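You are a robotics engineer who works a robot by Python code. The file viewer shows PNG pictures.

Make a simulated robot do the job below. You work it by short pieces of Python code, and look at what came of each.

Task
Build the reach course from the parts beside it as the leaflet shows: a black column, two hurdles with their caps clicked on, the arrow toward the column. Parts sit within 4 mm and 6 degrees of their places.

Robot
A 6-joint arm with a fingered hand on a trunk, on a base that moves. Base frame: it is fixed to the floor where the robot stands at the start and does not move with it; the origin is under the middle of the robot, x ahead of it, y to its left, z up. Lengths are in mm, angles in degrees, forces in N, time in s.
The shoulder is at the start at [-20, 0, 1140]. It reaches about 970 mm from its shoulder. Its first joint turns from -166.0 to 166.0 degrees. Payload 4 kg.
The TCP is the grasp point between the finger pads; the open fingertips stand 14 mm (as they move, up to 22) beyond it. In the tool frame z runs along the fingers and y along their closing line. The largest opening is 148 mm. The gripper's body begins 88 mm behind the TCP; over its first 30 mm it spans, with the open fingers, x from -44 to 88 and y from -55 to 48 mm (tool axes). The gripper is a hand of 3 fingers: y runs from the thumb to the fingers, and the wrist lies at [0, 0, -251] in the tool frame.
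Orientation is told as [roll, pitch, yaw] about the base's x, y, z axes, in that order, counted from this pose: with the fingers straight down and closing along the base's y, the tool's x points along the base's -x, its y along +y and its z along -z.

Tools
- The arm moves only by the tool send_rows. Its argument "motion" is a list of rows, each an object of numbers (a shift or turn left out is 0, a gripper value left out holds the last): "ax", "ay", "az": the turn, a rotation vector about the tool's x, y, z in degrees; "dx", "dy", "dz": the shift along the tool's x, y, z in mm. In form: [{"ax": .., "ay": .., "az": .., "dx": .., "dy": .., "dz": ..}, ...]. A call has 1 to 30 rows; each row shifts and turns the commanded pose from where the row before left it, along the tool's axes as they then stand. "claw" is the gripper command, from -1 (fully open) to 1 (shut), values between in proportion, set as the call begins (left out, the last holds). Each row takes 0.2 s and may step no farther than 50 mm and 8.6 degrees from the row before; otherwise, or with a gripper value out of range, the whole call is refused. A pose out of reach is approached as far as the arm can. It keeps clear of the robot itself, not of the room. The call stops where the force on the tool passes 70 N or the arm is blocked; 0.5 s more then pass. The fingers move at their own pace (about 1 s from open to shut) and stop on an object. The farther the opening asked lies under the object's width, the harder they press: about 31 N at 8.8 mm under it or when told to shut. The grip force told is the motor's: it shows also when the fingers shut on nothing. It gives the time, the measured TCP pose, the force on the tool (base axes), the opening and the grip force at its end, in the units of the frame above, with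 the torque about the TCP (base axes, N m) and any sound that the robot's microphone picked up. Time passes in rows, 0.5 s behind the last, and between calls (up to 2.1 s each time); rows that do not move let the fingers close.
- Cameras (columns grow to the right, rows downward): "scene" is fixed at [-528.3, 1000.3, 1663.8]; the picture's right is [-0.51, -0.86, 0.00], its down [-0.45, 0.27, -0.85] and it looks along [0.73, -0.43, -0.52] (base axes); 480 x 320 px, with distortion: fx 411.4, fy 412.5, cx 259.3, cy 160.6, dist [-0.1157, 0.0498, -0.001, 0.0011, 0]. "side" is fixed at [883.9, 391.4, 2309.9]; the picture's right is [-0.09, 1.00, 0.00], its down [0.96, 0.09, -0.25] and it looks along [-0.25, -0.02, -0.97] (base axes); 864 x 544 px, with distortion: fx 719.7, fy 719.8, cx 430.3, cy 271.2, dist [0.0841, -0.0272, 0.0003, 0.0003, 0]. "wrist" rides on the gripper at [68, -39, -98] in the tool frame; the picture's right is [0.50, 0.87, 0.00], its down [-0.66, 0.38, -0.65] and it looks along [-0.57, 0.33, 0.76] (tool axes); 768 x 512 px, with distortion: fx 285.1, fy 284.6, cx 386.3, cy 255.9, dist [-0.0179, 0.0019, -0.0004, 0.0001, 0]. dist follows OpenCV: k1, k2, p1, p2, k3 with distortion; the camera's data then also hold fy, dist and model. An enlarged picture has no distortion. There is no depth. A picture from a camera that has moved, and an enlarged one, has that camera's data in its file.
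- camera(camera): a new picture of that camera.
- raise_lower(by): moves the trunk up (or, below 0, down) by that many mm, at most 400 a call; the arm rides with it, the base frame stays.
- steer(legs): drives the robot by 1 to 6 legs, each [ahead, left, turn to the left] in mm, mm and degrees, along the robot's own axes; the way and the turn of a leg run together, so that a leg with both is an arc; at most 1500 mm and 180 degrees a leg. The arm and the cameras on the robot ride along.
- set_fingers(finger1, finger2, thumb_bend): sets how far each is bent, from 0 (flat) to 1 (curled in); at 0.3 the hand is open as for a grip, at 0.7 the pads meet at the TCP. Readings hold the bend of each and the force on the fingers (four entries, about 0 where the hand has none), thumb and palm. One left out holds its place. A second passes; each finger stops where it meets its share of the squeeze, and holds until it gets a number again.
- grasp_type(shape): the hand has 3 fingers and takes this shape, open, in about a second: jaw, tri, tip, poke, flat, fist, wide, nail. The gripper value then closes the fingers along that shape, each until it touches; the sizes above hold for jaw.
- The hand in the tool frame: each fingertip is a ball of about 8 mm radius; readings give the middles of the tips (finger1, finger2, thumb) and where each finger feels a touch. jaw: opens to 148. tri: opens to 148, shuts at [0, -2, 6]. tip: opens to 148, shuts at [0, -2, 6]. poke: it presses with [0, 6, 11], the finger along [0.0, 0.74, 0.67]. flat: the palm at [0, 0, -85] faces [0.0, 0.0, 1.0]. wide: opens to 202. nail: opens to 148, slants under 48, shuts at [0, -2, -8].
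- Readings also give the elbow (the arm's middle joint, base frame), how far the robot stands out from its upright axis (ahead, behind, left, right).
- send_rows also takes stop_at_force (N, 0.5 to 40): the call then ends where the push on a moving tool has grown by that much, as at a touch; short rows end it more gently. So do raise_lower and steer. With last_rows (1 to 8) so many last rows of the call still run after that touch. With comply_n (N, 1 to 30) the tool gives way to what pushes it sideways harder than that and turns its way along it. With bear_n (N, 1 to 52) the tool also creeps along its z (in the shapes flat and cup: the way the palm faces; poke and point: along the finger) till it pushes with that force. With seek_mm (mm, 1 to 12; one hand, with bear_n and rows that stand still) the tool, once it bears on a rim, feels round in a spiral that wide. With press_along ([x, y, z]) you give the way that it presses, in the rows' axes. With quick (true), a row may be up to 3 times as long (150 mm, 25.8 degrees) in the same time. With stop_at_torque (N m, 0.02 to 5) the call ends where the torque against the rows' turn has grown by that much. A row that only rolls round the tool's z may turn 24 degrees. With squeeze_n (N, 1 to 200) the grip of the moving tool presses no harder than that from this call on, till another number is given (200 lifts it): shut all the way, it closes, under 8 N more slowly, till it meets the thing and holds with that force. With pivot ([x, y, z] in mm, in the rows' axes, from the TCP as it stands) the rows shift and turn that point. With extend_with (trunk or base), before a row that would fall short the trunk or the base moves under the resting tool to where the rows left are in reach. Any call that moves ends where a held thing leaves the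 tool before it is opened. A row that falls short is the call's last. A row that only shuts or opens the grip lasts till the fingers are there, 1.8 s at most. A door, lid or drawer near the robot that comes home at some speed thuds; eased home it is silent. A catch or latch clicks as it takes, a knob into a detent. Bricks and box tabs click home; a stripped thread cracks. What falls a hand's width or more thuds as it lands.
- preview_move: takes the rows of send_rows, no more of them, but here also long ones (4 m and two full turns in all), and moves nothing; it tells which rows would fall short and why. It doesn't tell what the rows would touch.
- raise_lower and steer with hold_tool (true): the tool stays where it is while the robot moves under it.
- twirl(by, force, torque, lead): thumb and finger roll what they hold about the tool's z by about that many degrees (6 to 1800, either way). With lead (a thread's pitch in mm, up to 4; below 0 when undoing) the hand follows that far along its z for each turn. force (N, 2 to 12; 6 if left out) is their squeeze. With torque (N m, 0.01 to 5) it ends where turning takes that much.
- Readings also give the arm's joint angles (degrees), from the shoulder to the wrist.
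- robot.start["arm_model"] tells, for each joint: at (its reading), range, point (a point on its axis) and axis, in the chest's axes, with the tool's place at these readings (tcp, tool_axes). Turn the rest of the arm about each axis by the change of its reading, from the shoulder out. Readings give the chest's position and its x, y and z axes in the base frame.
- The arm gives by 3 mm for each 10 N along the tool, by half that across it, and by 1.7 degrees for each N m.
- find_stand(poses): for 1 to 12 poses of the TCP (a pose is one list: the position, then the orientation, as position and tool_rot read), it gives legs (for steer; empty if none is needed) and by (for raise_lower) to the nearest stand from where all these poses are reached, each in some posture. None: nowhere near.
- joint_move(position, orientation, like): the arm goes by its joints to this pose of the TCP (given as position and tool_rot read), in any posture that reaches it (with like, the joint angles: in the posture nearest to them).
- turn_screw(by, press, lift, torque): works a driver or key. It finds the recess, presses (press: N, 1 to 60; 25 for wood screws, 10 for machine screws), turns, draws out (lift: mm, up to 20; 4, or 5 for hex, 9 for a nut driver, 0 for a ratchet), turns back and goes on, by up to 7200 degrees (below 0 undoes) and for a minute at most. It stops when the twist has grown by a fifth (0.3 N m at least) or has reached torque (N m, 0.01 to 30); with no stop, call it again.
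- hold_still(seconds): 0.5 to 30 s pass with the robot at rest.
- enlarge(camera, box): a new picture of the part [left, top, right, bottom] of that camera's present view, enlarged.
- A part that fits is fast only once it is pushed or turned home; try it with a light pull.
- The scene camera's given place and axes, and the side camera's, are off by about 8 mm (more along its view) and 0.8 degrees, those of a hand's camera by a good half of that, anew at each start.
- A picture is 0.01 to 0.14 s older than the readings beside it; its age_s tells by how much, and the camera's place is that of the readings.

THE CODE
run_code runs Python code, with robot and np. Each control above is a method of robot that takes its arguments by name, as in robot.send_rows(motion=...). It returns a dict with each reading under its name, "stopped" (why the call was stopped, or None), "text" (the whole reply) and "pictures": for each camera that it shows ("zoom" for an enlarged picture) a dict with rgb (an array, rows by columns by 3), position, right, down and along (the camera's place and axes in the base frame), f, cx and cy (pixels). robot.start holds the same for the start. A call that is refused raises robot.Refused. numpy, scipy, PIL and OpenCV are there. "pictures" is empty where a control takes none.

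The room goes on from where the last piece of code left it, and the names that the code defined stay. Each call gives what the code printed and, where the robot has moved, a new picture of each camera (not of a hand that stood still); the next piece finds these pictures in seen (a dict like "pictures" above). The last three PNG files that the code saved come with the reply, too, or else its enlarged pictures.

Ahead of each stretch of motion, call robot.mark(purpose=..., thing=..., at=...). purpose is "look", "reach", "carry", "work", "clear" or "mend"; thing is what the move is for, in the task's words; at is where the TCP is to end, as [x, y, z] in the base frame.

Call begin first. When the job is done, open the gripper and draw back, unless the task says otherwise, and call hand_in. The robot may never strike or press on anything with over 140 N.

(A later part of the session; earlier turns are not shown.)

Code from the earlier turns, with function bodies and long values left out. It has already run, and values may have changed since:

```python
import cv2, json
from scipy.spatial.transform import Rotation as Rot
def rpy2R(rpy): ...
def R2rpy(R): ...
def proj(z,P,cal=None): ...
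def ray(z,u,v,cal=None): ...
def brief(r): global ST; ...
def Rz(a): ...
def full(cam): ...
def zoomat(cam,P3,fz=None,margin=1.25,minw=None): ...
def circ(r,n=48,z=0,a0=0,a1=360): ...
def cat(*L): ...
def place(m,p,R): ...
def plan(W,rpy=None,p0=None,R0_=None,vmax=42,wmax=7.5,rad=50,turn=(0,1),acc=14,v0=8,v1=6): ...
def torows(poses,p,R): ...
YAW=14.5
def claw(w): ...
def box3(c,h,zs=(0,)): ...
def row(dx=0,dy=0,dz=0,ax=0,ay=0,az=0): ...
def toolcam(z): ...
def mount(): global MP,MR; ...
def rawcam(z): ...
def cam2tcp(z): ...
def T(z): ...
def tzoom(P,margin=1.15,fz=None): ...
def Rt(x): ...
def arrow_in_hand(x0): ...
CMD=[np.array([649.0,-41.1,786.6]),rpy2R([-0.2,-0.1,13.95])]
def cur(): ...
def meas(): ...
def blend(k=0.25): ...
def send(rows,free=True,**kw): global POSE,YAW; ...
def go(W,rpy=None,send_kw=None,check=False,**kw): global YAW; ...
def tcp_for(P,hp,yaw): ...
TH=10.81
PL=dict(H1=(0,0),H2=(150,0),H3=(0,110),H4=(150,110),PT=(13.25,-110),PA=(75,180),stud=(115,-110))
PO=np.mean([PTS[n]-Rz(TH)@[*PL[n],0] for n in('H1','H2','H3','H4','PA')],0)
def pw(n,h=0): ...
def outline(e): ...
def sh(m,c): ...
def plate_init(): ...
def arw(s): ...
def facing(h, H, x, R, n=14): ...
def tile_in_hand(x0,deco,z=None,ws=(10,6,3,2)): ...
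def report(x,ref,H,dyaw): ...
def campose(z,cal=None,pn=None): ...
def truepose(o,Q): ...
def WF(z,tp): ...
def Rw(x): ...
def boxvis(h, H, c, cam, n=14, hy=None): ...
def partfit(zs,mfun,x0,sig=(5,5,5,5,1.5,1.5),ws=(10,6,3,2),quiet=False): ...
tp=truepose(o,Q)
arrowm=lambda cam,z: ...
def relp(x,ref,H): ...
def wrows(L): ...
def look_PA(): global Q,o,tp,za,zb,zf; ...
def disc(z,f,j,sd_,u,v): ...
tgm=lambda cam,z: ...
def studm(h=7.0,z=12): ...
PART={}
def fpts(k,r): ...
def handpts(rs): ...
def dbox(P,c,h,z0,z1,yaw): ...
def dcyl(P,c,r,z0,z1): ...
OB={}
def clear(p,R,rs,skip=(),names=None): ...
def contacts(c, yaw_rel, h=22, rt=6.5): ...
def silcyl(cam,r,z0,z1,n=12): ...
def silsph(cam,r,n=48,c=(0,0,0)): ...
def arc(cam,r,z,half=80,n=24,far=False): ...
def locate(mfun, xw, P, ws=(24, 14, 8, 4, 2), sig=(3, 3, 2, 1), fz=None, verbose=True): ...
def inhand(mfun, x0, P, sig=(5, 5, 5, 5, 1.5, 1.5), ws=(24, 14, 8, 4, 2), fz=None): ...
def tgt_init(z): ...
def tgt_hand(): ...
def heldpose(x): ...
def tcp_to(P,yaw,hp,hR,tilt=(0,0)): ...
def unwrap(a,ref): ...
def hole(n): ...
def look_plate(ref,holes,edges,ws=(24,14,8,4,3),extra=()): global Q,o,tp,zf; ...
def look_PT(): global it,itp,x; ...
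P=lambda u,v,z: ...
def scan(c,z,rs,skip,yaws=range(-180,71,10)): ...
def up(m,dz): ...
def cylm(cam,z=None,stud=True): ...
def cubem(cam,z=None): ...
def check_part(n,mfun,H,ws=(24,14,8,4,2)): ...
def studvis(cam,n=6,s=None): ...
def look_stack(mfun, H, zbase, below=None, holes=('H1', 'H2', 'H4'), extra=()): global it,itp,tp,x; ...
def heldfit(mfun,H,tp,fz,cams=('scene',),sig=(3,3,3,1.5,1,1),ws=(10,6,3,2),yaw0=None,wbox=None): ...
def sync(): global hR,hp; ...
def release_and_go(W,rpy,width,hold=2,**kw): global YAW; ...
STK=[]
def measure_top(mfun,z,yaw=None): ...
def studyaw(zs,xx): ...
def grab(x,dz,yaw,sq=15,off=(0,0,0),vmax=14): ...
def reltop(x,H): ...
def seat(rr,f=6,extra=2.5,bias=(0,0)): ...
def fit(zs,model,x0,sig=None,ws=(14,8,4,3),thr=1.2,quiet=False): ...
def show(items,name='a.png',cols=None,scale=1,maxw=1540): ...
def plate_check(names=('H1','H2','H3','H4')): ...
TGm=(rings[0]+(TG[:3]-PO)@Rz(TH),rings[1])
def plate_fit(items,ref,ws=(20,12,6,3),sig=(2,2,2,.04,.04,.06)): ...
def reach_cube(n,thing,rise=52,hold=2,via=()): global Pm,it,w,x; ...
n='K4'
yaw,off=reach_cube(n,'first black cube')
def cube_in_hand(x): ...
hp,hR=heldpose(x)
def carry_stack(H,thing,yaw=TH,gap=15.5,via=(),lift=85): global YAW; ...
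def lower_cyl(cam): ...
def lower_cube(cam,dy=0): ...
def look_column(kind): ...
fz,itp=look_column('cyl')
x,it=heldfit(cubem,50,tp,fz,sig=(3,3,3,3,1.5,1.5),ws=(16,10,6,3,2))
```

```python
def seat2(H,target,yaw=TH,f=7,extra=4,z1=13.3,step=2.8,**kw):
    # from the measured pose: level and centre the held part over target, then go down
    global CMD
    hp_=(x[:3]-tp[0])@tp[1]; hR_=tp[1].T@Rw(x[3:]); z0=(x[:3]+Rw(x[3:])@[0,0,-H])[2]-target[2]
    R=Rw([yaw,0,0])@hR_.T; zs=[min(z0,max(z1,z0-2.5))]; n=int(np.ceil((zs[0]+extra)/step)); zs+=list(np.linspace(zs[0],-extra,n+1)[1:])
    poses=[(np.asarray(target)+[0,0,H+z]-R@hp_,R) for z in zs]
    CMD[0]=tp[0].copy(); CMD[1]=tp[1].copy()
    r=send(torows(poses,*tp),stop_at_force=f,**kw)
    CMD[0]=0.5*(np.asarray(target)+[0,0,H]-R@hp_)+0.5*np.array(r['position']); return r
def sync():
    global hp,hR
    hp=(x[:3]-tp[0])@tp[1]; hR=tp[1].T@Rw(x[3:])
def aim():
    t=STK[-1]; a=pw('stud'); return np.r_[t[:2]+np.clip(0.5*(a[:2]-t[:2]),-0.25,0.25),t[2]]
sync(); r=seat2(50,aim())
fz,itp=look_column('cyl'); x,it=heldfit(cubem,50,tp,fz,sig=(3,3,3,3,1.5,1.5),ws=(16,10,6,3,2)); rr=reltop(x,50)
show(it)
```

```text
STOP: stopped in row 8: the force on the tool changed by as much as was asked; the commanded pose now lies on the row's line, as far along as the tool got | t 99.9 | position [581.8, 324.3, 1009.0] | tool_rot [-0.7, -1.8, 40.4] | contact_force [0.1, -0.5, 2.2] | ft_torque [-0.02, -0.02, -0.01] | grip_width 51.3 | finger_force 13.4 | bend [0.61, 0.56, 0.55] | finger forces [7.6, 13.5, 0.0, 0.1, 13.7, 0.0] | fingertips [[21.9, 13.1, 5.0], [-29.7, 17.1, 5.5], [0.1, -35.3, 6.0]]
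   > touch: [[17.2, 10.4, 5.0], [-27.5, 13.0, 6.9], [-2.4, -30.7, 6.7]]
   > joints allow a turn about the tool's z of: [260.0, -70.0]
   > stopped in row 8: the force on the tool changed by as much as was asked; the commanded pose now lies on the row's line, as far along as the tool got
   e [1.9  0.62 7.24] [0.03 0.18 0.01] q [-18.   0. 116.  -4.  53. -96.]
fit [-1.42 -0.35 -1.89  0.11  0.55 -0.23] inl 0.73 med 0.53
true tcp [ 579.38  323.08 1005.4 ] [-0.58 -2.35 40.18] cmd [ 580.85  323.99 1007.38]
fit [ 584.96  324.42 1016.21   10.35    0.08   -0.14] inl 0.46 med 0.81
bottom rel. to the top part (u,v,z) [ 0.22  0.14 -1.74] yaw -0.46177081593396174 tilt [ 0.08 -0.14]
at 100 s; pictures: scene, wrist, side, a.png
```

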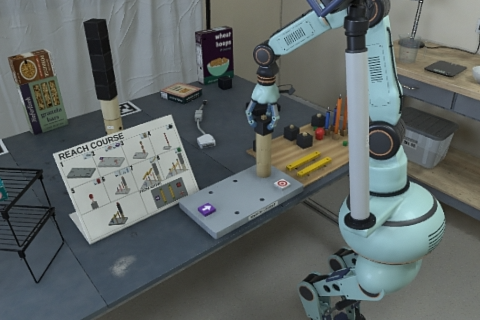

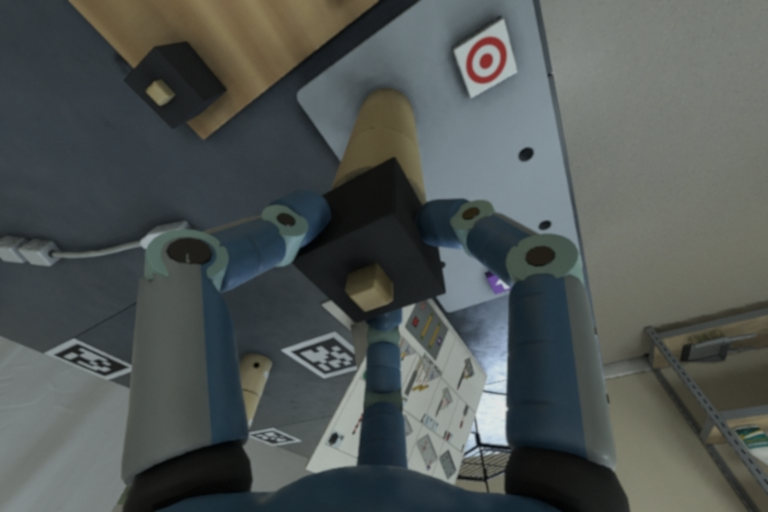

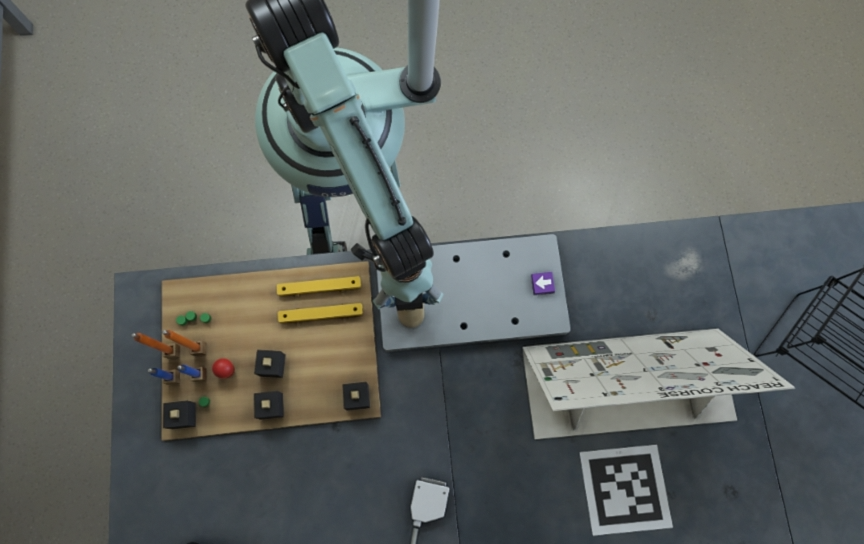

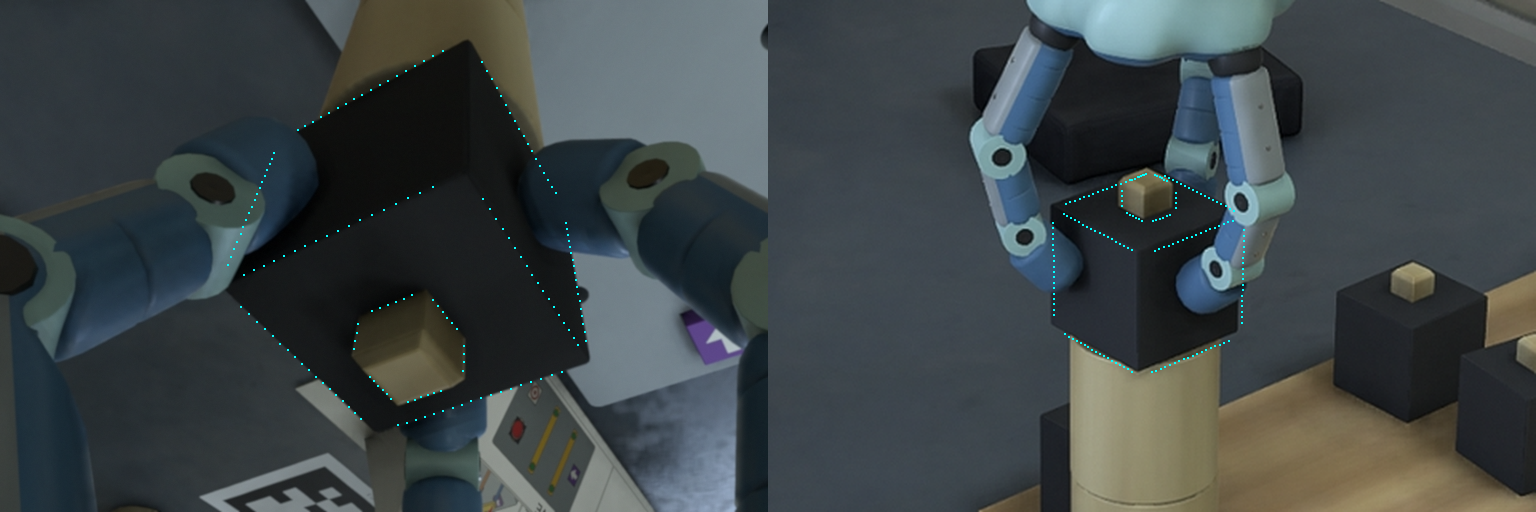

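```python
def joint(mfun,H,lands,cams=('scene',),yaw0=None,ws=(20,14,8,4,2),wbox=None,sigp=(2,2,2,3,1.5,1.5),ref=None):
    # lands: edge sets in the base frame; fits the true TCP pose and the held part's pose in the tool together
    global tp,x,it,itp
    yaw0=TH if yaw0 is None else yaw0
    p,R=cur(); fz=full('wrist'); c0=p+R@hp; R1=R@hR
    B=box3(c0,30,(12,-H)) if wbox is None else c0+wbox
    zw_=tzoom((B-p)@R,1.05,fz); zw_['k']='h'; zw_['m']=mfun(hR.T@(MP-hp),zw_)
    zs=[zw_]
    for c_ in cams:
        z=zoomat(c_,B); z['k']='f'; z['m']=mfun(R1.T@(campose(z)[0]-c0),z); zs.append(z)
    for m_ in lands:
        z=tzoom((m_[0]-p)@R,1.35,fz); z['k']='l'; z['m']=m_; zs.append(z)
    def un(s):
        R_=Rot.from_rotvec(s[3:6],degrees=True).as_matrix()@R
        return p+s[:3],R_,hp+s[6:9],Rot.from_rotvec(s[[10,11,9]],degrees=True).as_matrix()@hR
    def model(s,z):
        p_,R_,h_,Q_=un(s)
        if z['k']=='h': return place(z['m'],h_,Q_)
        if z['k']=='f': return place(z['m'],p_+R_@h_,R_@Q_)
        return (z['m'][0]-p_)@R_,z['m'][1]@R_
    s=fit(zs,model,np.zeros(12),[1.5,1.5,1.5,.1,.1,.1,*sigp],ws=ws)
    p_,R_,h_,Q_=un(s); tp=(p_,R_); Rr=R_@Q_
    e=Rot.from_matrix(Rr@Rz(-yaw0)).as_rotvec(degrees=True); x=np.r_[p_+R_@h_,yaw0+e[2],e[0],e[1]]
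    it=[(z,model(s,z)[0]) for z in zs]; print('true tcp',p_,R2rpy(R_),'in tool',h_); return x
def wmodel(m): return place(m,PO,Rz(TH))
def column_lands(kind):
    t=STK[-1]; p,R=cur(); cam=(p+R@MP-t[:3])@Rz(TH)
    m=lower_cyl(cam) if kind=='cyl' else lower_cube(cam,t[3]-TH)
    return [place(m,t[:3],Rz(TH)),wmodel((TGm[0][::2],TGm[1][::2])),wmodel(sh(circ(8.2,24),PL['H1']))]
CMD[1]=rpy2R([-0.65,-1.9,40.35])
joint(cubem,50,column_lands('cyl')); rr=reltop(x,50); sync()
if abs(rr[2])<1.0:
    CMD[0]=tp[0].copy()
    n='K5'; yaw,off=reach_cube(n,'second black cube')
    it=measure_top(cubem,230)
    x,w,Pm=check_part(n,cubem,50); show([(w,Pm)]+it[:1])
```

```text
fit [-1.51 -0.54  0.26  0.16 -0.43 -0.09 -1.08  0.23  1.81  0.19  0.32  0.51] inl 0.73 med 0.43
true tcp [ 579.34  323.46 1007.64] [-0.81 -2.33 40.27] in tool [ -5.92  -2.57 -10.18]
bottom rel. to the top part (u,v,z) [0.42 0.53 0.14] yaw -0.337547237152533 tilt [-0.28 -0.11]
14 rows STOP: None | t 104.0 | position [765.5, 230.0, 842.4] | tool_rot [0.1, -0.1, 40.9] | contact_force [1.1, -0.4, -0.4] | ft_torque [-0.04, 0.03, 0.02] | grip_width 76.6 | finger_force 0.1 | bend [0.5, 0.49, 0.49] | finger forces [0.0, 0.0, 0.0, 0.0, 0.1, 0.0] | fingertips [[39.8, 22.6, 5.4], [-41.0, 22.6, 6.1], [0.0, -46.0, 5.6]]
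   > joints allow a turn about the tool's z of: [290.0, -50.0]
   e [ 1.65  1.66 -1.89] [ 0.14 -0.01  0.09] q [   3.   33.   94.    1.   44. -120.]
fit [ 585.75  325.65 1018.2    10.17    0.05   -0.01] inl 0.93 med 0.27
top part [  0.82   0.68 230.29] yaw -0.643151763332904
fit [766.1  226.9  818.69  10.96] inl 0.76 med 0.19
seen - known [-0.21 -1.91  1.41] yaw 10.963751342764846
at 104 s; pictures: scene, wrist, side, a.png
```

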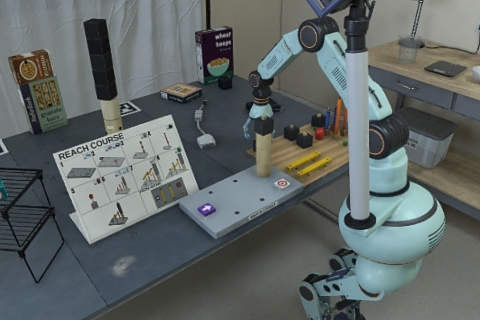

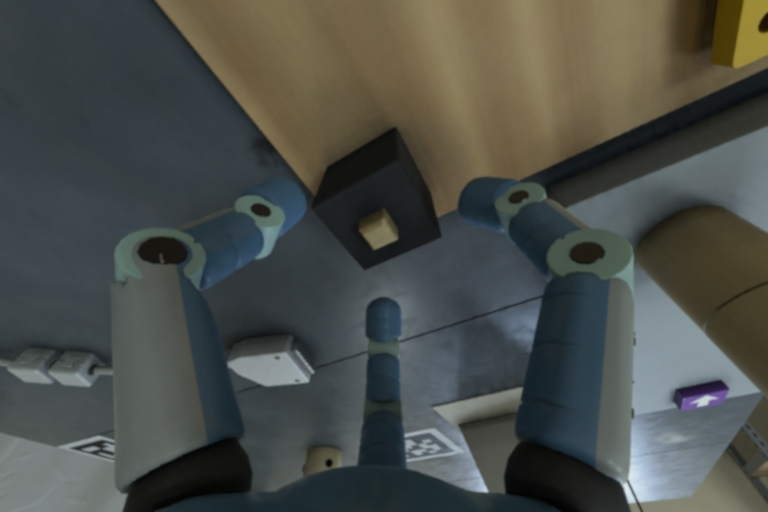

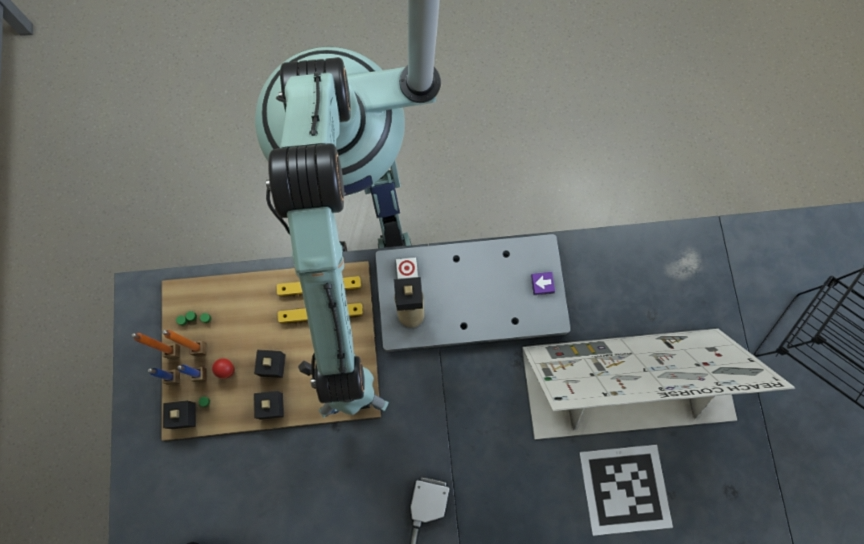

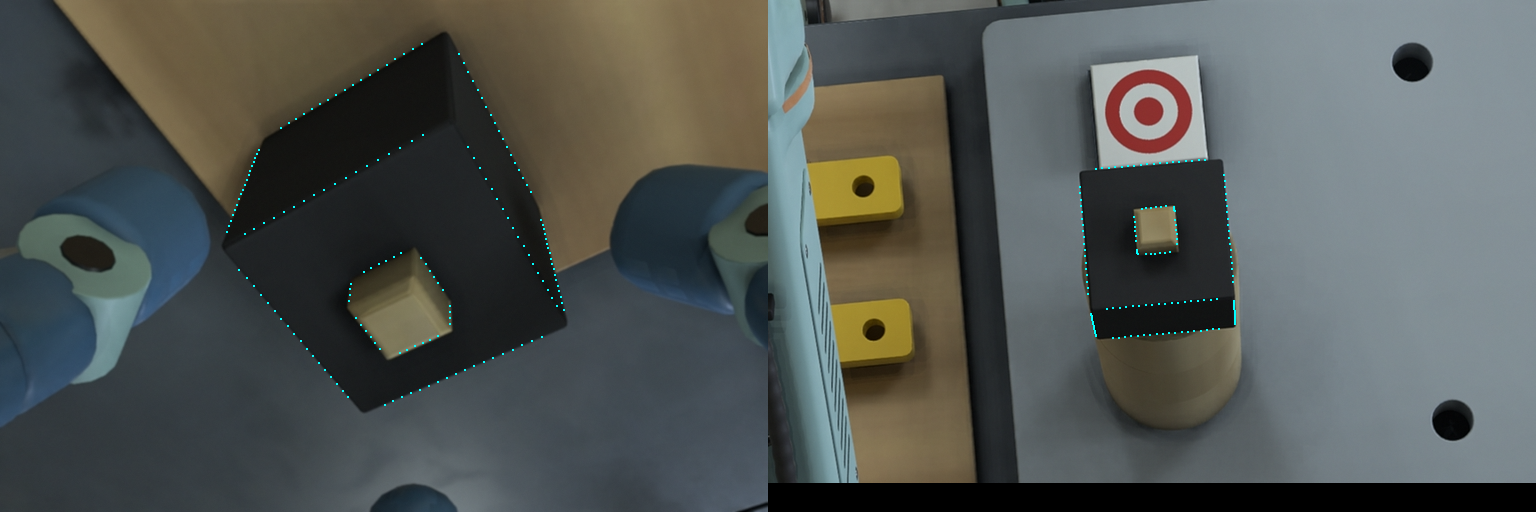

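```python
def grab(x,dz,yaw,sq=15,off=(0,0,0),vmax=14,n=4):
    g=x[:3]+[0,0,dz]+np.array(off); rows,poses,y=plan([g],[0,0,yaw],vmax=vmax)
    import io,contextlib
    with contextlib.redirect_stdout(io.StringIO()): r=send(rows)
    assert not r['stopped'],r['stopped']
    return send([row()]*n,claw=1,squeeze_n=sq)
def carry_stack(H,thing,yaw=TH,gap=16,via=(),lift=85):
    global YAW
    t=STK[-1]; g,a=tcp_to(np.r_[t[:2],t[2]+H+gap],yaw,hp,hR); a=unwrap(a,YAW); p,_=cur()
    robot.mark(purpose='carry',thing=thing,at=[round(g[0]),round(g[1]),round(g[2]-gap)])
    zt=g[2]+22; d=(g-p)[:2]; d=d/np.linalg.norm(d)
    W=[p+[0,0,lift]]+list(via)+[np.r_[g[:2]-d*100,zt],[g[0],g[1],zt],g]
    rows,poses,y=plan(W,a,turn=(0.25,0.85),rad=[35]+[50]*(len(W)-3)+[18],v0=3,vmax=44)
    t_=robot.preview_move(motion=rows)['text'].split('\n')[0]; assert 'every row' in t_,t_
    print(len(rows),'rows',end=' '); return send(rows)
OB.pop(n)
r=grab(x,-10,x[3]+30,sq=14,off=off)
x,it=cube_in_hand(x); assert fit.q[0]>0.55
hp,hR=heldpose(x)
r=carry_stack(50,'second black cube')
joint(cubem,50,column_lands('cube')); rr=reltop(x,50); show(it[:4])
```

```text
STOP: None | t 107.1 | position [762.7, 227.3, 807.8] | tool_rot [0.1, -0.1, 40.9] | contact_force [-0.8, -0.1, 0.7] | ft_torque [0.0, -0.06, 0.0] | grip_width 51.4 | finger_force 13.5 | bend [0.62, 0.55, 0.55] | finger forces [7.5, 11.0, 0.1, 0.0, 11.1, 0.1] | fingertips [[20.9, 12.1, 4.1], [-30.3, 19.3, 5.5], [0.6, -34.0, 5.6]]
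   > mean force: [-0.13, 0.22, -0.01]
   > touch: [[17.0, 8.4, 3.7], [-27.4, 14.2, 5.3], [-1.9, -28.3, 4.9]]
   > joints allow a turn about the tool's z of: [290.0, -50.0]
   e [-0.68  0.67 -0.6 ] [ 0.12 -0.03 -0.05] q [   3.   36.   94.    1.   40. -120.]
fit [768.3  229.54 817.6   12.31  -0.9    1.43] inl 0.74 med 0.40
   in tool [-5.65 -1.25 -9.36] yaw rel -28.628708992429843
13 rows STOP: None | t 110.2 | position [584.0, 323.7, 1074.3] | tool_rot [-0.2, -1.4, 39.4] | contact_force [0.1, 0.0, 0.2] | ft_torque [0.0, 0.03, 0.01] | grip_width 50.5 | finger_force 14.0 | bend [0.63, 0.55, 0.55] | finger forces [4.1, 14.1, 0.0, 0.0, 14.2, 0.0] | fingertips [[17.9, 11.3, 4.0], [-30.9, 17.7, 4.6], [0.6, -34.0, 5.6]]
   > touch: [[13.0, 8.2, 3.5], [-29.5, 12.7, 5.1], [-2.7, -29.9, 5.0]]
   > joints allow a turn about the tool's z of: [260.0, -70.0]
   e [ 3.17  0.52 -0.38] [-0.18  0.24 -0.04] q [-18.  -4. 109.  -3.  64. -96.]
fit [ 1.49 -1.51 -1.1  -0.3   0.02 -0.09  1.08  0.79 -0.46  0.23 -2.22  3.82] inl 0.55 med 0.39
true tcp [ 583.11  321.8  1073.48] [-0.43 -1.42 39.34] in tool [-4.57 -0.46 -9.82]
bottom rel. to the top part (u,v,z) [-3.3  -1.73 15.37] yaw -0.2951719643300912 tilt [-1.05  4.44]
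at 110 s; pictures: scene, wrist, side, a.png
```

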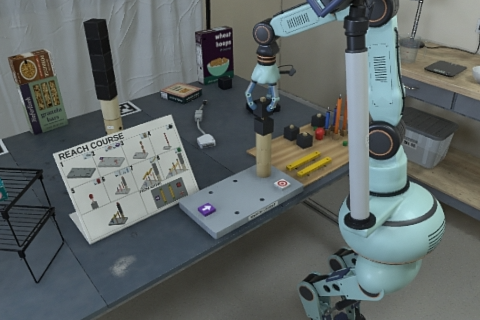

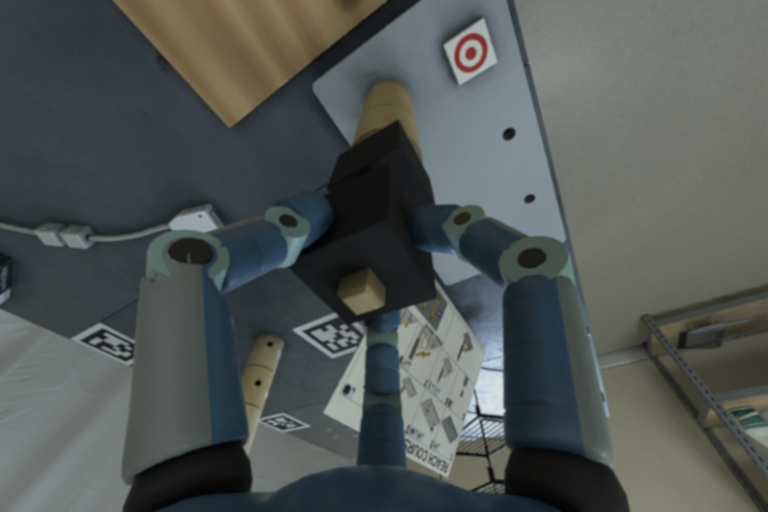

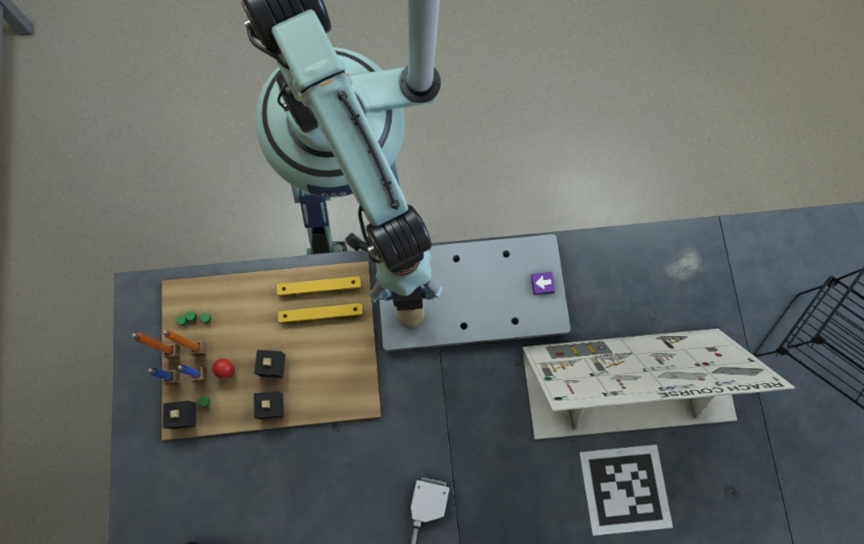

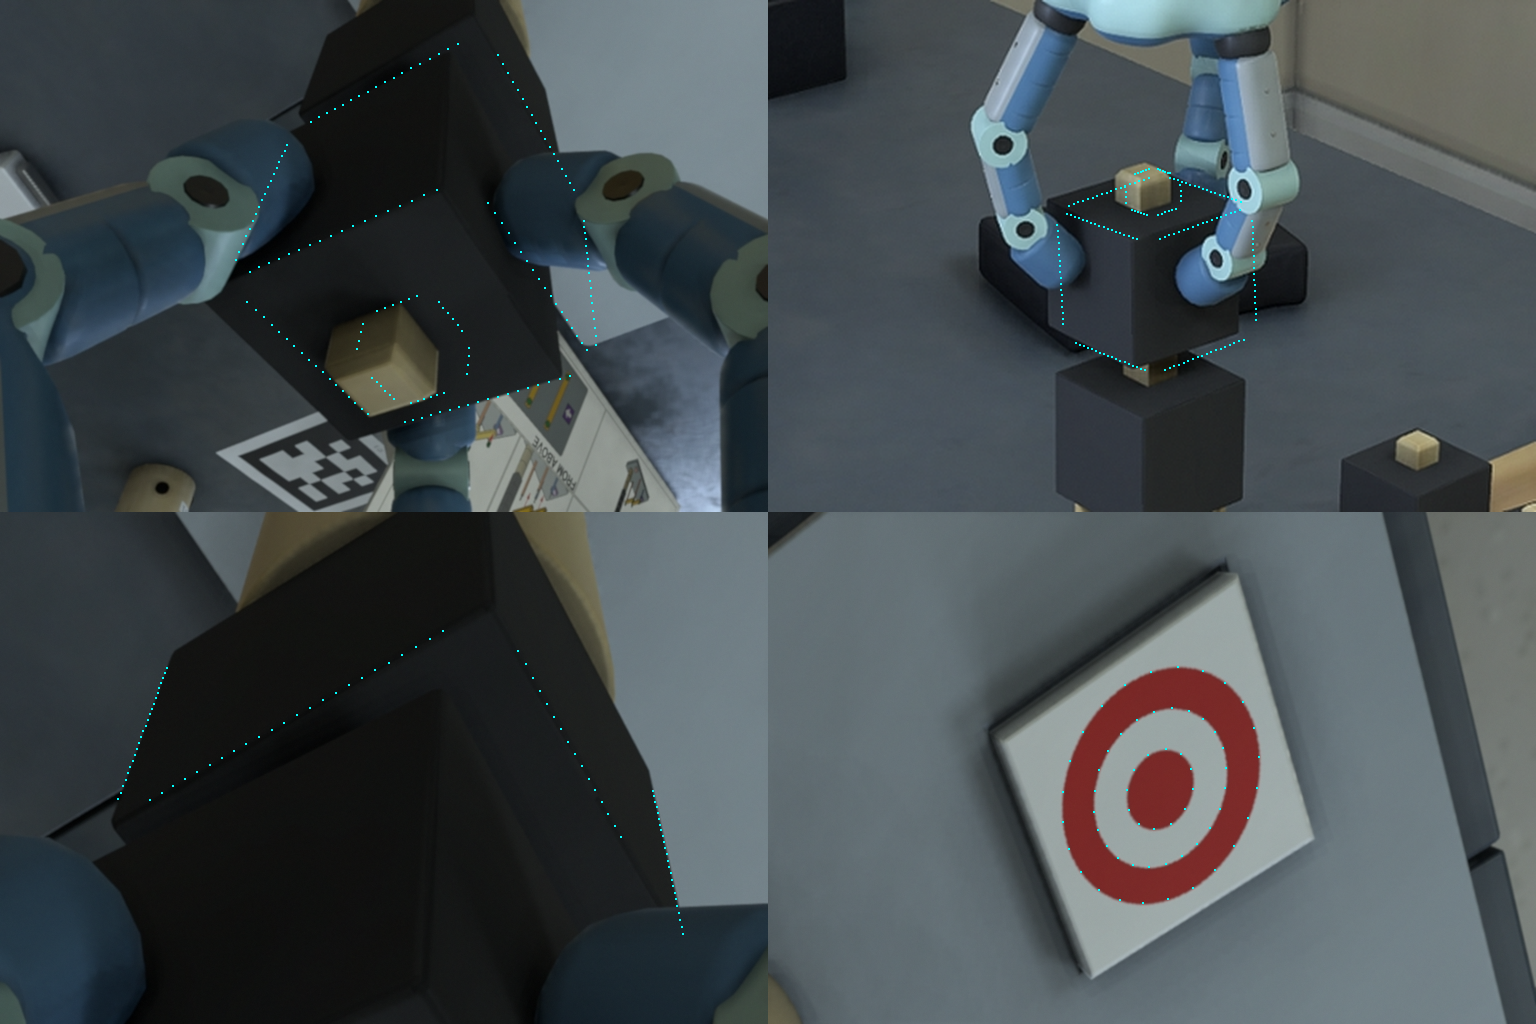

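```python
def stud_init():
    # place of the held cube from its bright stud in the wrist picture
    global hp
    r1=np.hypot(*ST['fingertips'][0][:2]); g=np.r_[(Rz(30)@[r1-30.5,0,0])[:2],hp[2]]
    z=tzoom(box3(g,20,(0,-14)),1.1); im=z['rgb'].astype(float)
    m=((im[...,0]>im[...,2]*1.25)&(im[...,0]>28)).astype(np.uint8)
    n_,lab,st,ce=cv2.connectedComponentsWithStats(m); u0=proj(z,g+[0,0,-6])
    i=min([i for i in range(1,n_) if st[i,4]>3000],key=lambda i:np.linalg.norm(ce[i]-u0))
    o_,d=ray(z,*ce[i]); c=o_+d*(g[2]-5.8-o_[2])/d[2]; c[2]=g[2]
    mm=studvis(hR.T@(MP-c),14)
    s=fit([z],lambda s,z:place(mm,c+s,hR),[0,0,0],[3,3,1],ws=(16,8,4,2),quiet=True)
    hp=c+s; print('stud init',g,hp,'inl %.2f'%fit.q[0])
stud_init()
joint(cubem,50,column_lands('cube'),ws=(14,10,6,3,2),sigp=(1,1,1,3,2,2)); rr=reltop(x,50); show(it[:2])
```

```text
stud init [-8.08 -4.67 -9.36] [ -9.24  -4.58 -10.63] inl 0.69
fit [ 1.51 -1.49 -1.22 -0.3   0.02 -0.09 -0.99  0.55  1.01  2.58 -0.75  1.2 ] inl 0.80 med 0.33
true tcp [ 583.13  321.82 1073.37] [-0.43 -1.41 39.35] in tool [-10.23  -4.03  -9.62]
bottom rel. to the top part (u,v,z) [ 6.   -2.12 15.09] yaw -2.668788757274557 tilt [-0.47  1.52]
at 110 s; pictures: a.png
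```

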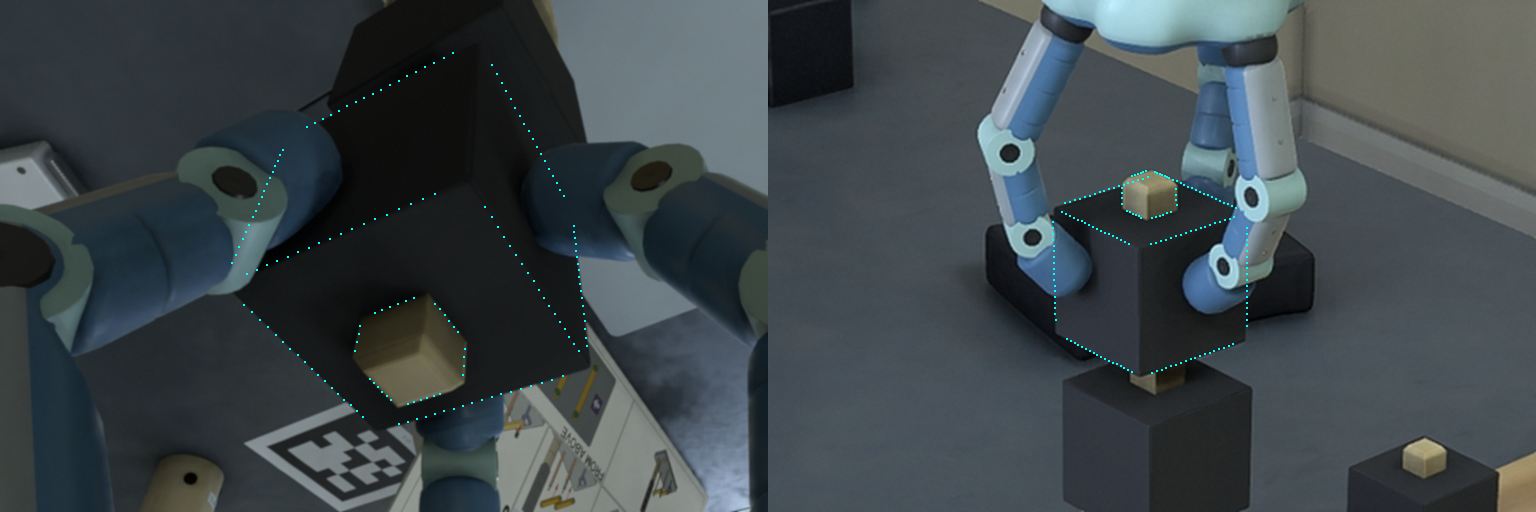

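```python
def centre(H,target,yaw=TH,z=13.6,n=2):
    hp_=(x[:3]-tp[0])@tp[1]; hR_=tp[1].T@Rw(x[3:]); R=Rw([yaw,0,0])@hR_.T
    g=np.asarray(target)+[0,0,H+z]-R@hp_; dR=Rot.from_matrix(R@tp[1].T).as_rotvec()
    poses=[(tp[0]+(g-tp[0])*k,Rot.from_rotvec(dR*k).as_matrix()@tp[1]) for k in np.linspace(0,1,n+1)[1:]]
    CMD[0]=tp[0].copy(); CMD[1]=tp[1].copy()
    return send(torows(poses,*tp)+[row()])
sync(); r=centre(50,aim(),z=14.2)
stud_init(); joint(cubem,50,column_lands('cube'),ws=(14,10,6,3,2),sigp=(1,1,1,3,2,2)); rr=reltop(x,50); sync()
if np.hypot(*rr[:2])<2.2 and fit.q[0]>0.65:
    r=seat2(50,aim())
    stud_init(); joint(cubem,50,column_lands('cube'),ws=(14,10,6,3,2),sigp=(1,1,1,3,2,2)); rr=reltop(x,50); sync()
show(it[:2])
```

```text
STOP: None | t 111.0 | position [574.9, 323.5, 1073.5] | tool_rot [-0.8, -2.9, 41.8] | contact_force [-0.3, -0.3, -0.6] | ft_torque [-0.03, 0.0, 0.02] | grip_width 50.5 | finger_force 13.7 | bend [0.63, 0.55, 0.55] | finger forces [3.3, 14.2, 0.0, 0.0, 14.3, 0.0] | fingertips [[18.7, 10.7, 4.9], [-30.9, 17.7, 4.6], [0.6, -34.0, 5.6]]
   > touch: [[13.2, 8.0, 3.6], [-29.2, 13.7, 5.1], [-2.9, -30.0, 4.8]]
   > joints allow a turn about the tool's z of: [270.0, -70.0]
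   e [-0.79  1.75  1.3 ] [ 0.18  0.14 -0.23] q [-18.  -6. 112.  -4.  62. -97.]
stud init [-7.76 -4.48 -9.62] [ -9.36  -4.17 -10.18] inl 0.92
fit [-0.62  0.39  0.83  0.13 -0.21 -0.07 -0.72  0.23  0.63 -0.31  0.28 -0.37] inl 0.82 med 0.32
true tcp [ 574.87  322.57 1073.36] [-1.01 -3.13 41.91] in tool [-10.07  -3.94  -9.55]
bottom rel. to the top part (u,v,z) [-0.57  0.78 15.31] yaw 0.1758195352701133 tilt [ 0.2  -0.64]
STOP: stopped in row 8: the force on the tool changed by as much as was asked; the commanded pose now lies on the row's line, as far along as the tool got | t 113.4 | position [576.7, 323.7, 1058.3] | tool_rot [-0.6, -2.3, 41.9] | contact_force [-0.4, -0.1, 2.4] | ft_torque [-0.03, -0.04, -0.01] | grip_width 50.5 | finger_force 14.1 | bend [0.63, 0.56, 0.55] | finger forces [2.8, 14.8, 0.0, 0.0, 15.3, 0.1] | fingertips [[18.8, 9.8, 5.8], [-30.9, 17.7, 4.6], [0.6, -34.0, 5.6]]
   > touch: [[14.6, 7.6, 4.5], [-27.8, 12.7, 5.3], [-2.9, -29.7, 4.3]]
   > joints allow a turn about the tool's z of: [270.0, -70.0]
   > stopped in row 8: the force on the tool changed by as much as was asked; the commanded pose now lies on the row's line, as far along as the tool got
   e [0.94 1.87 4.13] [-0.05  0.25  0.19] q [-18.  -4. 113.  -4.  60. -98.]
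stud init [-8.05 -4.65 -9.55] [ -9.19  -4.38 -10.62] inl 0.89
fit [-0.37 -0.15 -0.22 -0.06 -0.28 -0.04 -0.65  0.33  0.64 -0.32  0.22  0.01] inl 0.77 med 0.38
true tcp [ 575.86  322.61 1058.01] [-0.83 -2.47 41.87] in tool [-9.84 -4.04 -9.99]
bottom rel. to the top part (u,v,z) [-0.13  0.1   0.27] yaw 0.45217458668768273 tilt [-0.3  -0.17]
at 113 s; pictures: scene, wrist, side, a.png
```

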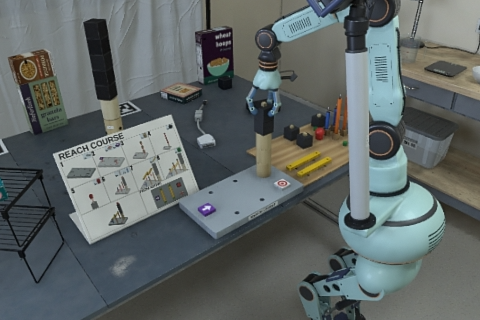

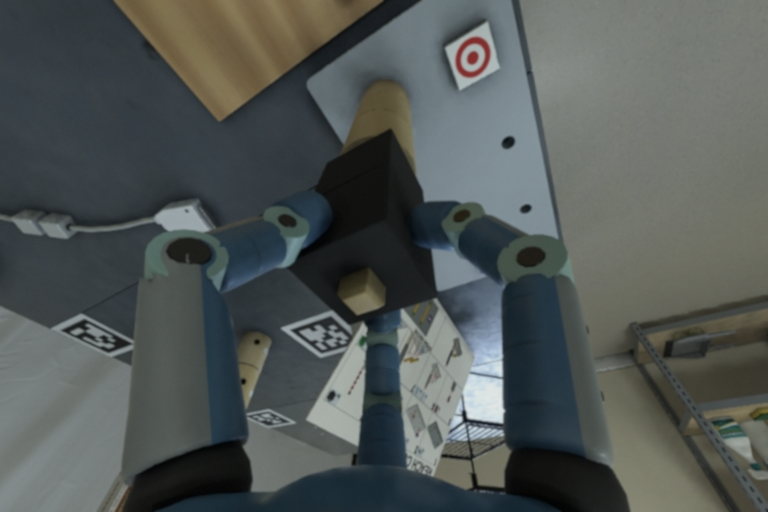

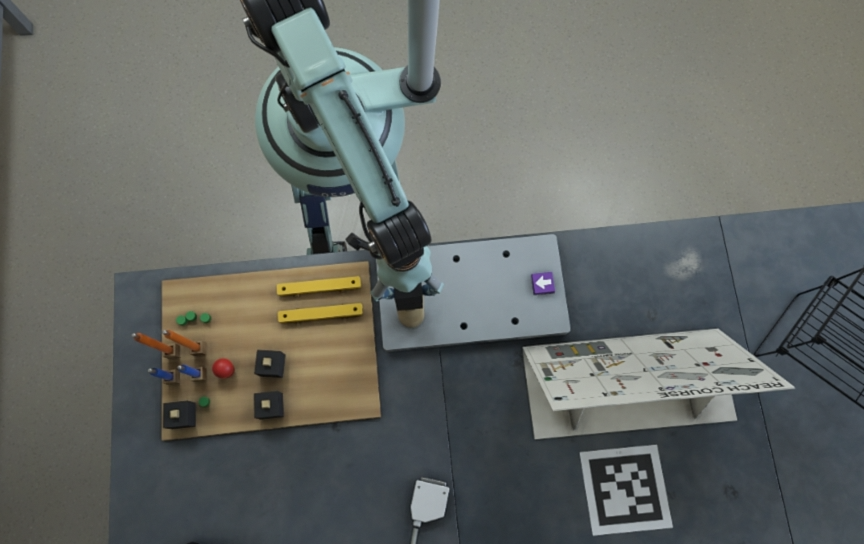

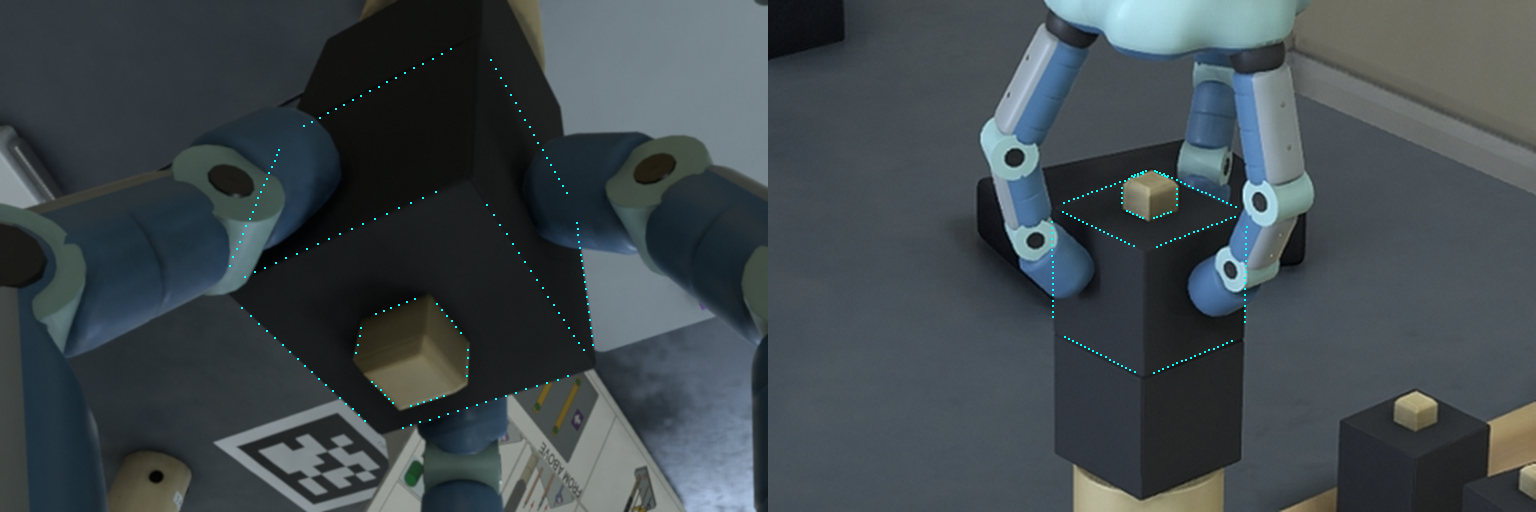

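```python
CMD[0]=tp[0].copy(); CMD[1]=tp[1].copy()
n='K2'; yaw,off=reach_cube(n,'third black cube')
it=measure_top(cubem,280)
x,w,Pm=check_part(n,cubem,50); assert fit.q[0]>0.6 and np.linalg.norm(x[:3]-PART[n][:3])<5
def grab(x,dz,yaw,sq=15,off=(0,0,0),vmax=14,n=4,cl=1):
    g=x[:3]+[0,0,dz]+np.array(off); rows,poses,y=plan([g],[0,0,yaw],vmax=vmax)
    import io,contextlib
    with contextlib.redirect_stdout(io.StringIO()): r=send(rows)
    assert not r['stopped'],r['stopped']
    return send([row()]*n,claw=cl,squeeze_n=sq)
OB.pop(n)
r=grab(x,-10,x[3]+30,sq=14,off=off,cl=claw(44))
x,it1=cube_in_hand(x); show(it[:1]+it1)
```

```text
16 rows STOP: None | t 117.8 | position [714.9, 40.8, 841.2] | tool_rot [-0.1, 0.2, 31.6] | contact_force [0.0, 1.6, 0.5] | ft_torque [-0.02, -0.02, 0.0] | grip_width 76.0 | finger_force 0.1 | bend [0.5, 0.49, 0.49] | finger forces [0.0, 0.0, 0.0, 0.0, 0.0, 0.0] | fingertips [[40.6, 21.7, 5.5], [-40.4, 23.0, 6.4], [0.8, -46.0, 6.1]]
   > joints allow a turn about the tool's z of: [300.0, -30.0]
   e [ 1.97 -0.7  -3.09] [-0.19  0.12  0.14] q [  24.   28.  106.    6.   38. -136.]
fit [ 585.34  325.86 1068.17   11.25    0.04    0.01] inl 0.87 med 0.37
top part [  0.46   0.96 280.26] yaw 0.44261055673728045
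fit [714.33  41.73 818.75   2.02] inl 0.80 med 0.40
seen - known [-1.1   0.16  1.47] yaw 2.0238516157370623
STOP: None | t 120.4 | position [712.5, 42.2, 807.4] | tool_rot [0.0, 0.0, 31.9] | contact_force [-0.4, 0.4, 0.1] | ft_torque [0.04, 0.02, 0.02] | grip_width 54.3 | finger_force 14.0 | bend [0.59, 0.56, 0.55] | finger forces [7.8, 10.6, 0.1, 0.0, 10.9, 0.0] | fingertips [[25.6, 14.2, 4.3], [-28.9, 18.1, 5.3], [0.2, -34.1, 5.0]]
   > mean force: [0.11, -0.12, 0.02]
   > touch: [[20.0, 11.7, 4.2], [-27.7, 14.0, 5.6], [-2.7, -29.6, 5.8]]
   > joints allow a turn about the tool's z of: [310.0, -30.0]
   e [ 0.53  0.38 -1.09] [ 0.    0.   -0.09] q [  24.   31.  107.    7.   33. -137.]
fit [714.85  42.68 818.52   4.94  -0.38   1.36] inl 0.77 med 0.35
   in tool [ -2.73  -0.81 -10.3 ] yaw rel -27.02508798611891
at 120 s; pictures: scene, wrist, side, a.png
```

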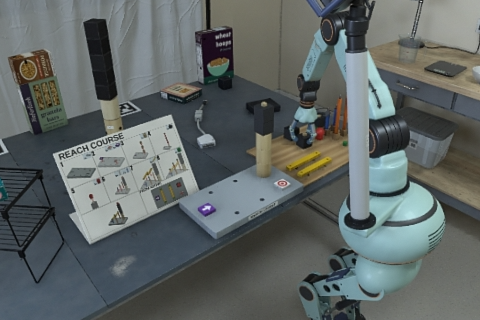

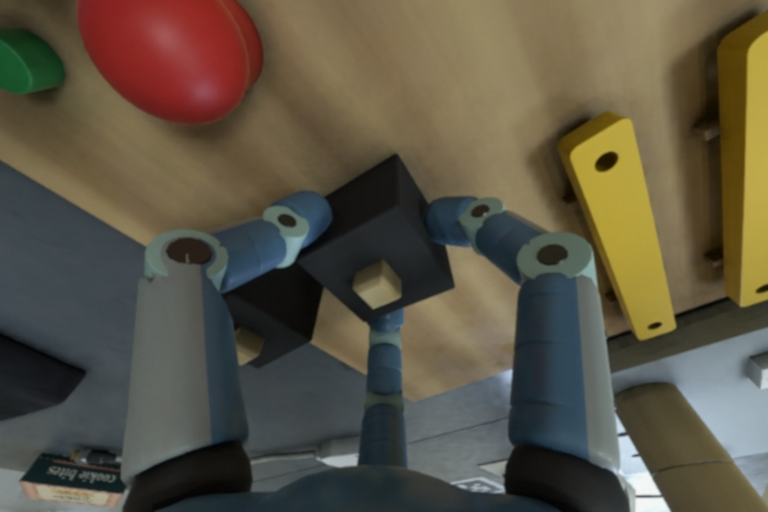

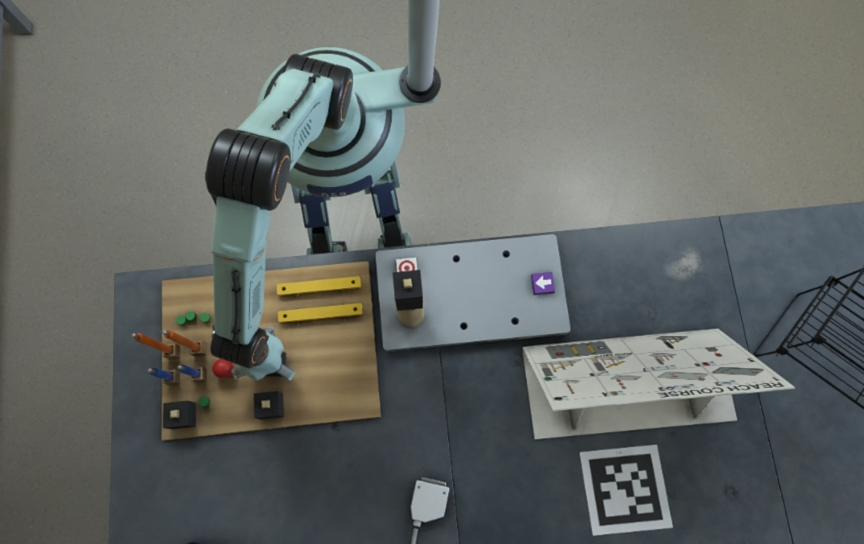

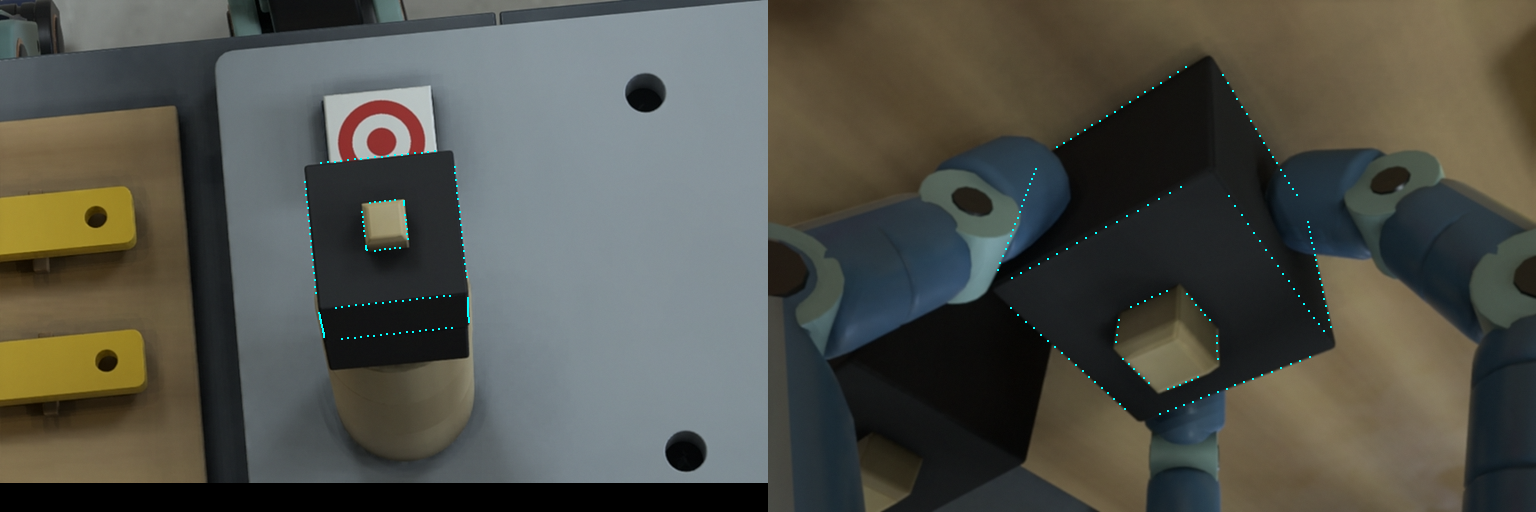

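```python
def jc():
    stud_init(); joint(cubem,50,column_lands('cube'),ws=(14,10,6,3,2),sigp=(1,1,1,3,2,2)); rr=reltop(x,50); sync(); return rr
def put_cube(thing,**kw):
    global hp,hR,rr
    hp,hR=heldpose(x)
    carry_stack(50,thing,**kw)
    rr=jc(); assert fit.q[0]>0.62
    if np.hypot(*rr[:2])>3 or abs(x[3]-TH)>3 or np.hypot(*x[4:])>2.5:
        centre(50,aim(),z=14.2); rr=jc(); assert fit.q[0]>0.62 and np.hypot(*rr[:2])<3
    seat2(50,aim()); rr=jc()
put_cube('third black cube'); show(it[:2])
```

```text
15 rows STOP: None | t 123.9 | position [584.8, 324.5, 1125.3] | tool_rot [-0.1, -1.5, 38.0] | contact_force [-0.6, -1.0, -0.8] | ft_torque [-0.01, -0.02, -0.01] | grip_width 53.8 | finger_force 14.2 | bend [0.6, 0.56, 0.55] | finger forces [4.9, 12.4, 0.0, 0.0, 13.6, 0.1] | fingertips [[24.0, 13.4, 4.1], [-30.7, 17.7, 5.2], [0.2, -34.1, 5.0]]
   > touch: [[19.0, 10.7, 4.1], [-27.7, 11.9, 4.6], [-2.5, -31.9, 4.1]]
   > joints allow a turn about the tool's z of: [260.0, -70.0]
   e [ 1.87 -0.41  1.5 ] [0.32 0.07 0.17] q [-18.  -6. 102.  -3.  72. -95.]
stud init [ -2.61  -1.51 -10.3 ] [ -3.07  -2.37 -10.86] inl 0.91
fit [-0.42 -0.79  0.65  0.14 -0.01  0.03 -0.78  0.34  0.69  1.24  0.02 -0.48] inl 0.79 med 0.35
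true tcp [ 582.98  324.02 1124.82] [-0.22 -1.49 37.9 ] in tool [ -3.85  -2.02 -10.17]
bottom rel. to the top part (u,v,z) [ 1.83 -1.11 16.92] yaw -1.1686717546224354 tilt [ 0.53 -0.37]
STOP: stopped in row 8: the force on the tool changed by as much as was asked; the commanded pose now lies on the row's line, as far along as the tool got | t 126.3 | position [583.4, 325.6, 1108.1] | tool_rot [-0.3, -0.9, 38.9] | contact_force [-0.1, 0.4, 1.4] | ft_torque [-0.1, 0.0, -0.01] | grip_width 54.4 | finger_force 14.2 | bend [0.6, 0.56, 0.55] | finger forces [3.6, 13.8, 0.1, 0.1, 14.7, 0.0] | fingertips [[24.0, 13.4, 4.1], [-30.7, 17.7, 5.2], [0.2, -34.1, 5.0]]
   > touch: [[19.2, 10.5, 4.3], [-27.9, 11.9, 4.8], [-1.1, -30.8, 5.4]]
   > joints allow a turn about the tool's z of: [260.0, -70.0]
   > stopped in row 8: the force on the tool changed by as much as was asked; the commanded pose now lies on the row's line, as far along as the tool got
   e [2.29 0.81 4.17] [ 0.1   0.05 -0.18] q [-18.  -5. 105.  -4.  70. -95.]
stud init [ -2.61  -1.51 -10.17] [ -3.11  -2.3  -11.35] inl 0.92
fit [-0.9  -0.1  -0.36 -0.01 -0.27  0.03 -0.76  0.43  0.78 -0.08  0.17  0.29] inl 0.76 med 0.42
true tcp [ 581.36  325.09 1107.66] [-0.47 -1.1  38.93] in tool [ -3.87  -1.87 -10.57]
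bottom rel. to the top part (u,v,z) [ 0.06 -0.05  0.15] yaw -0.06849541785228119 tilt [-0.22 -0.1 ]
at 126 s; pictures: scene, wrist, side, a.png
```

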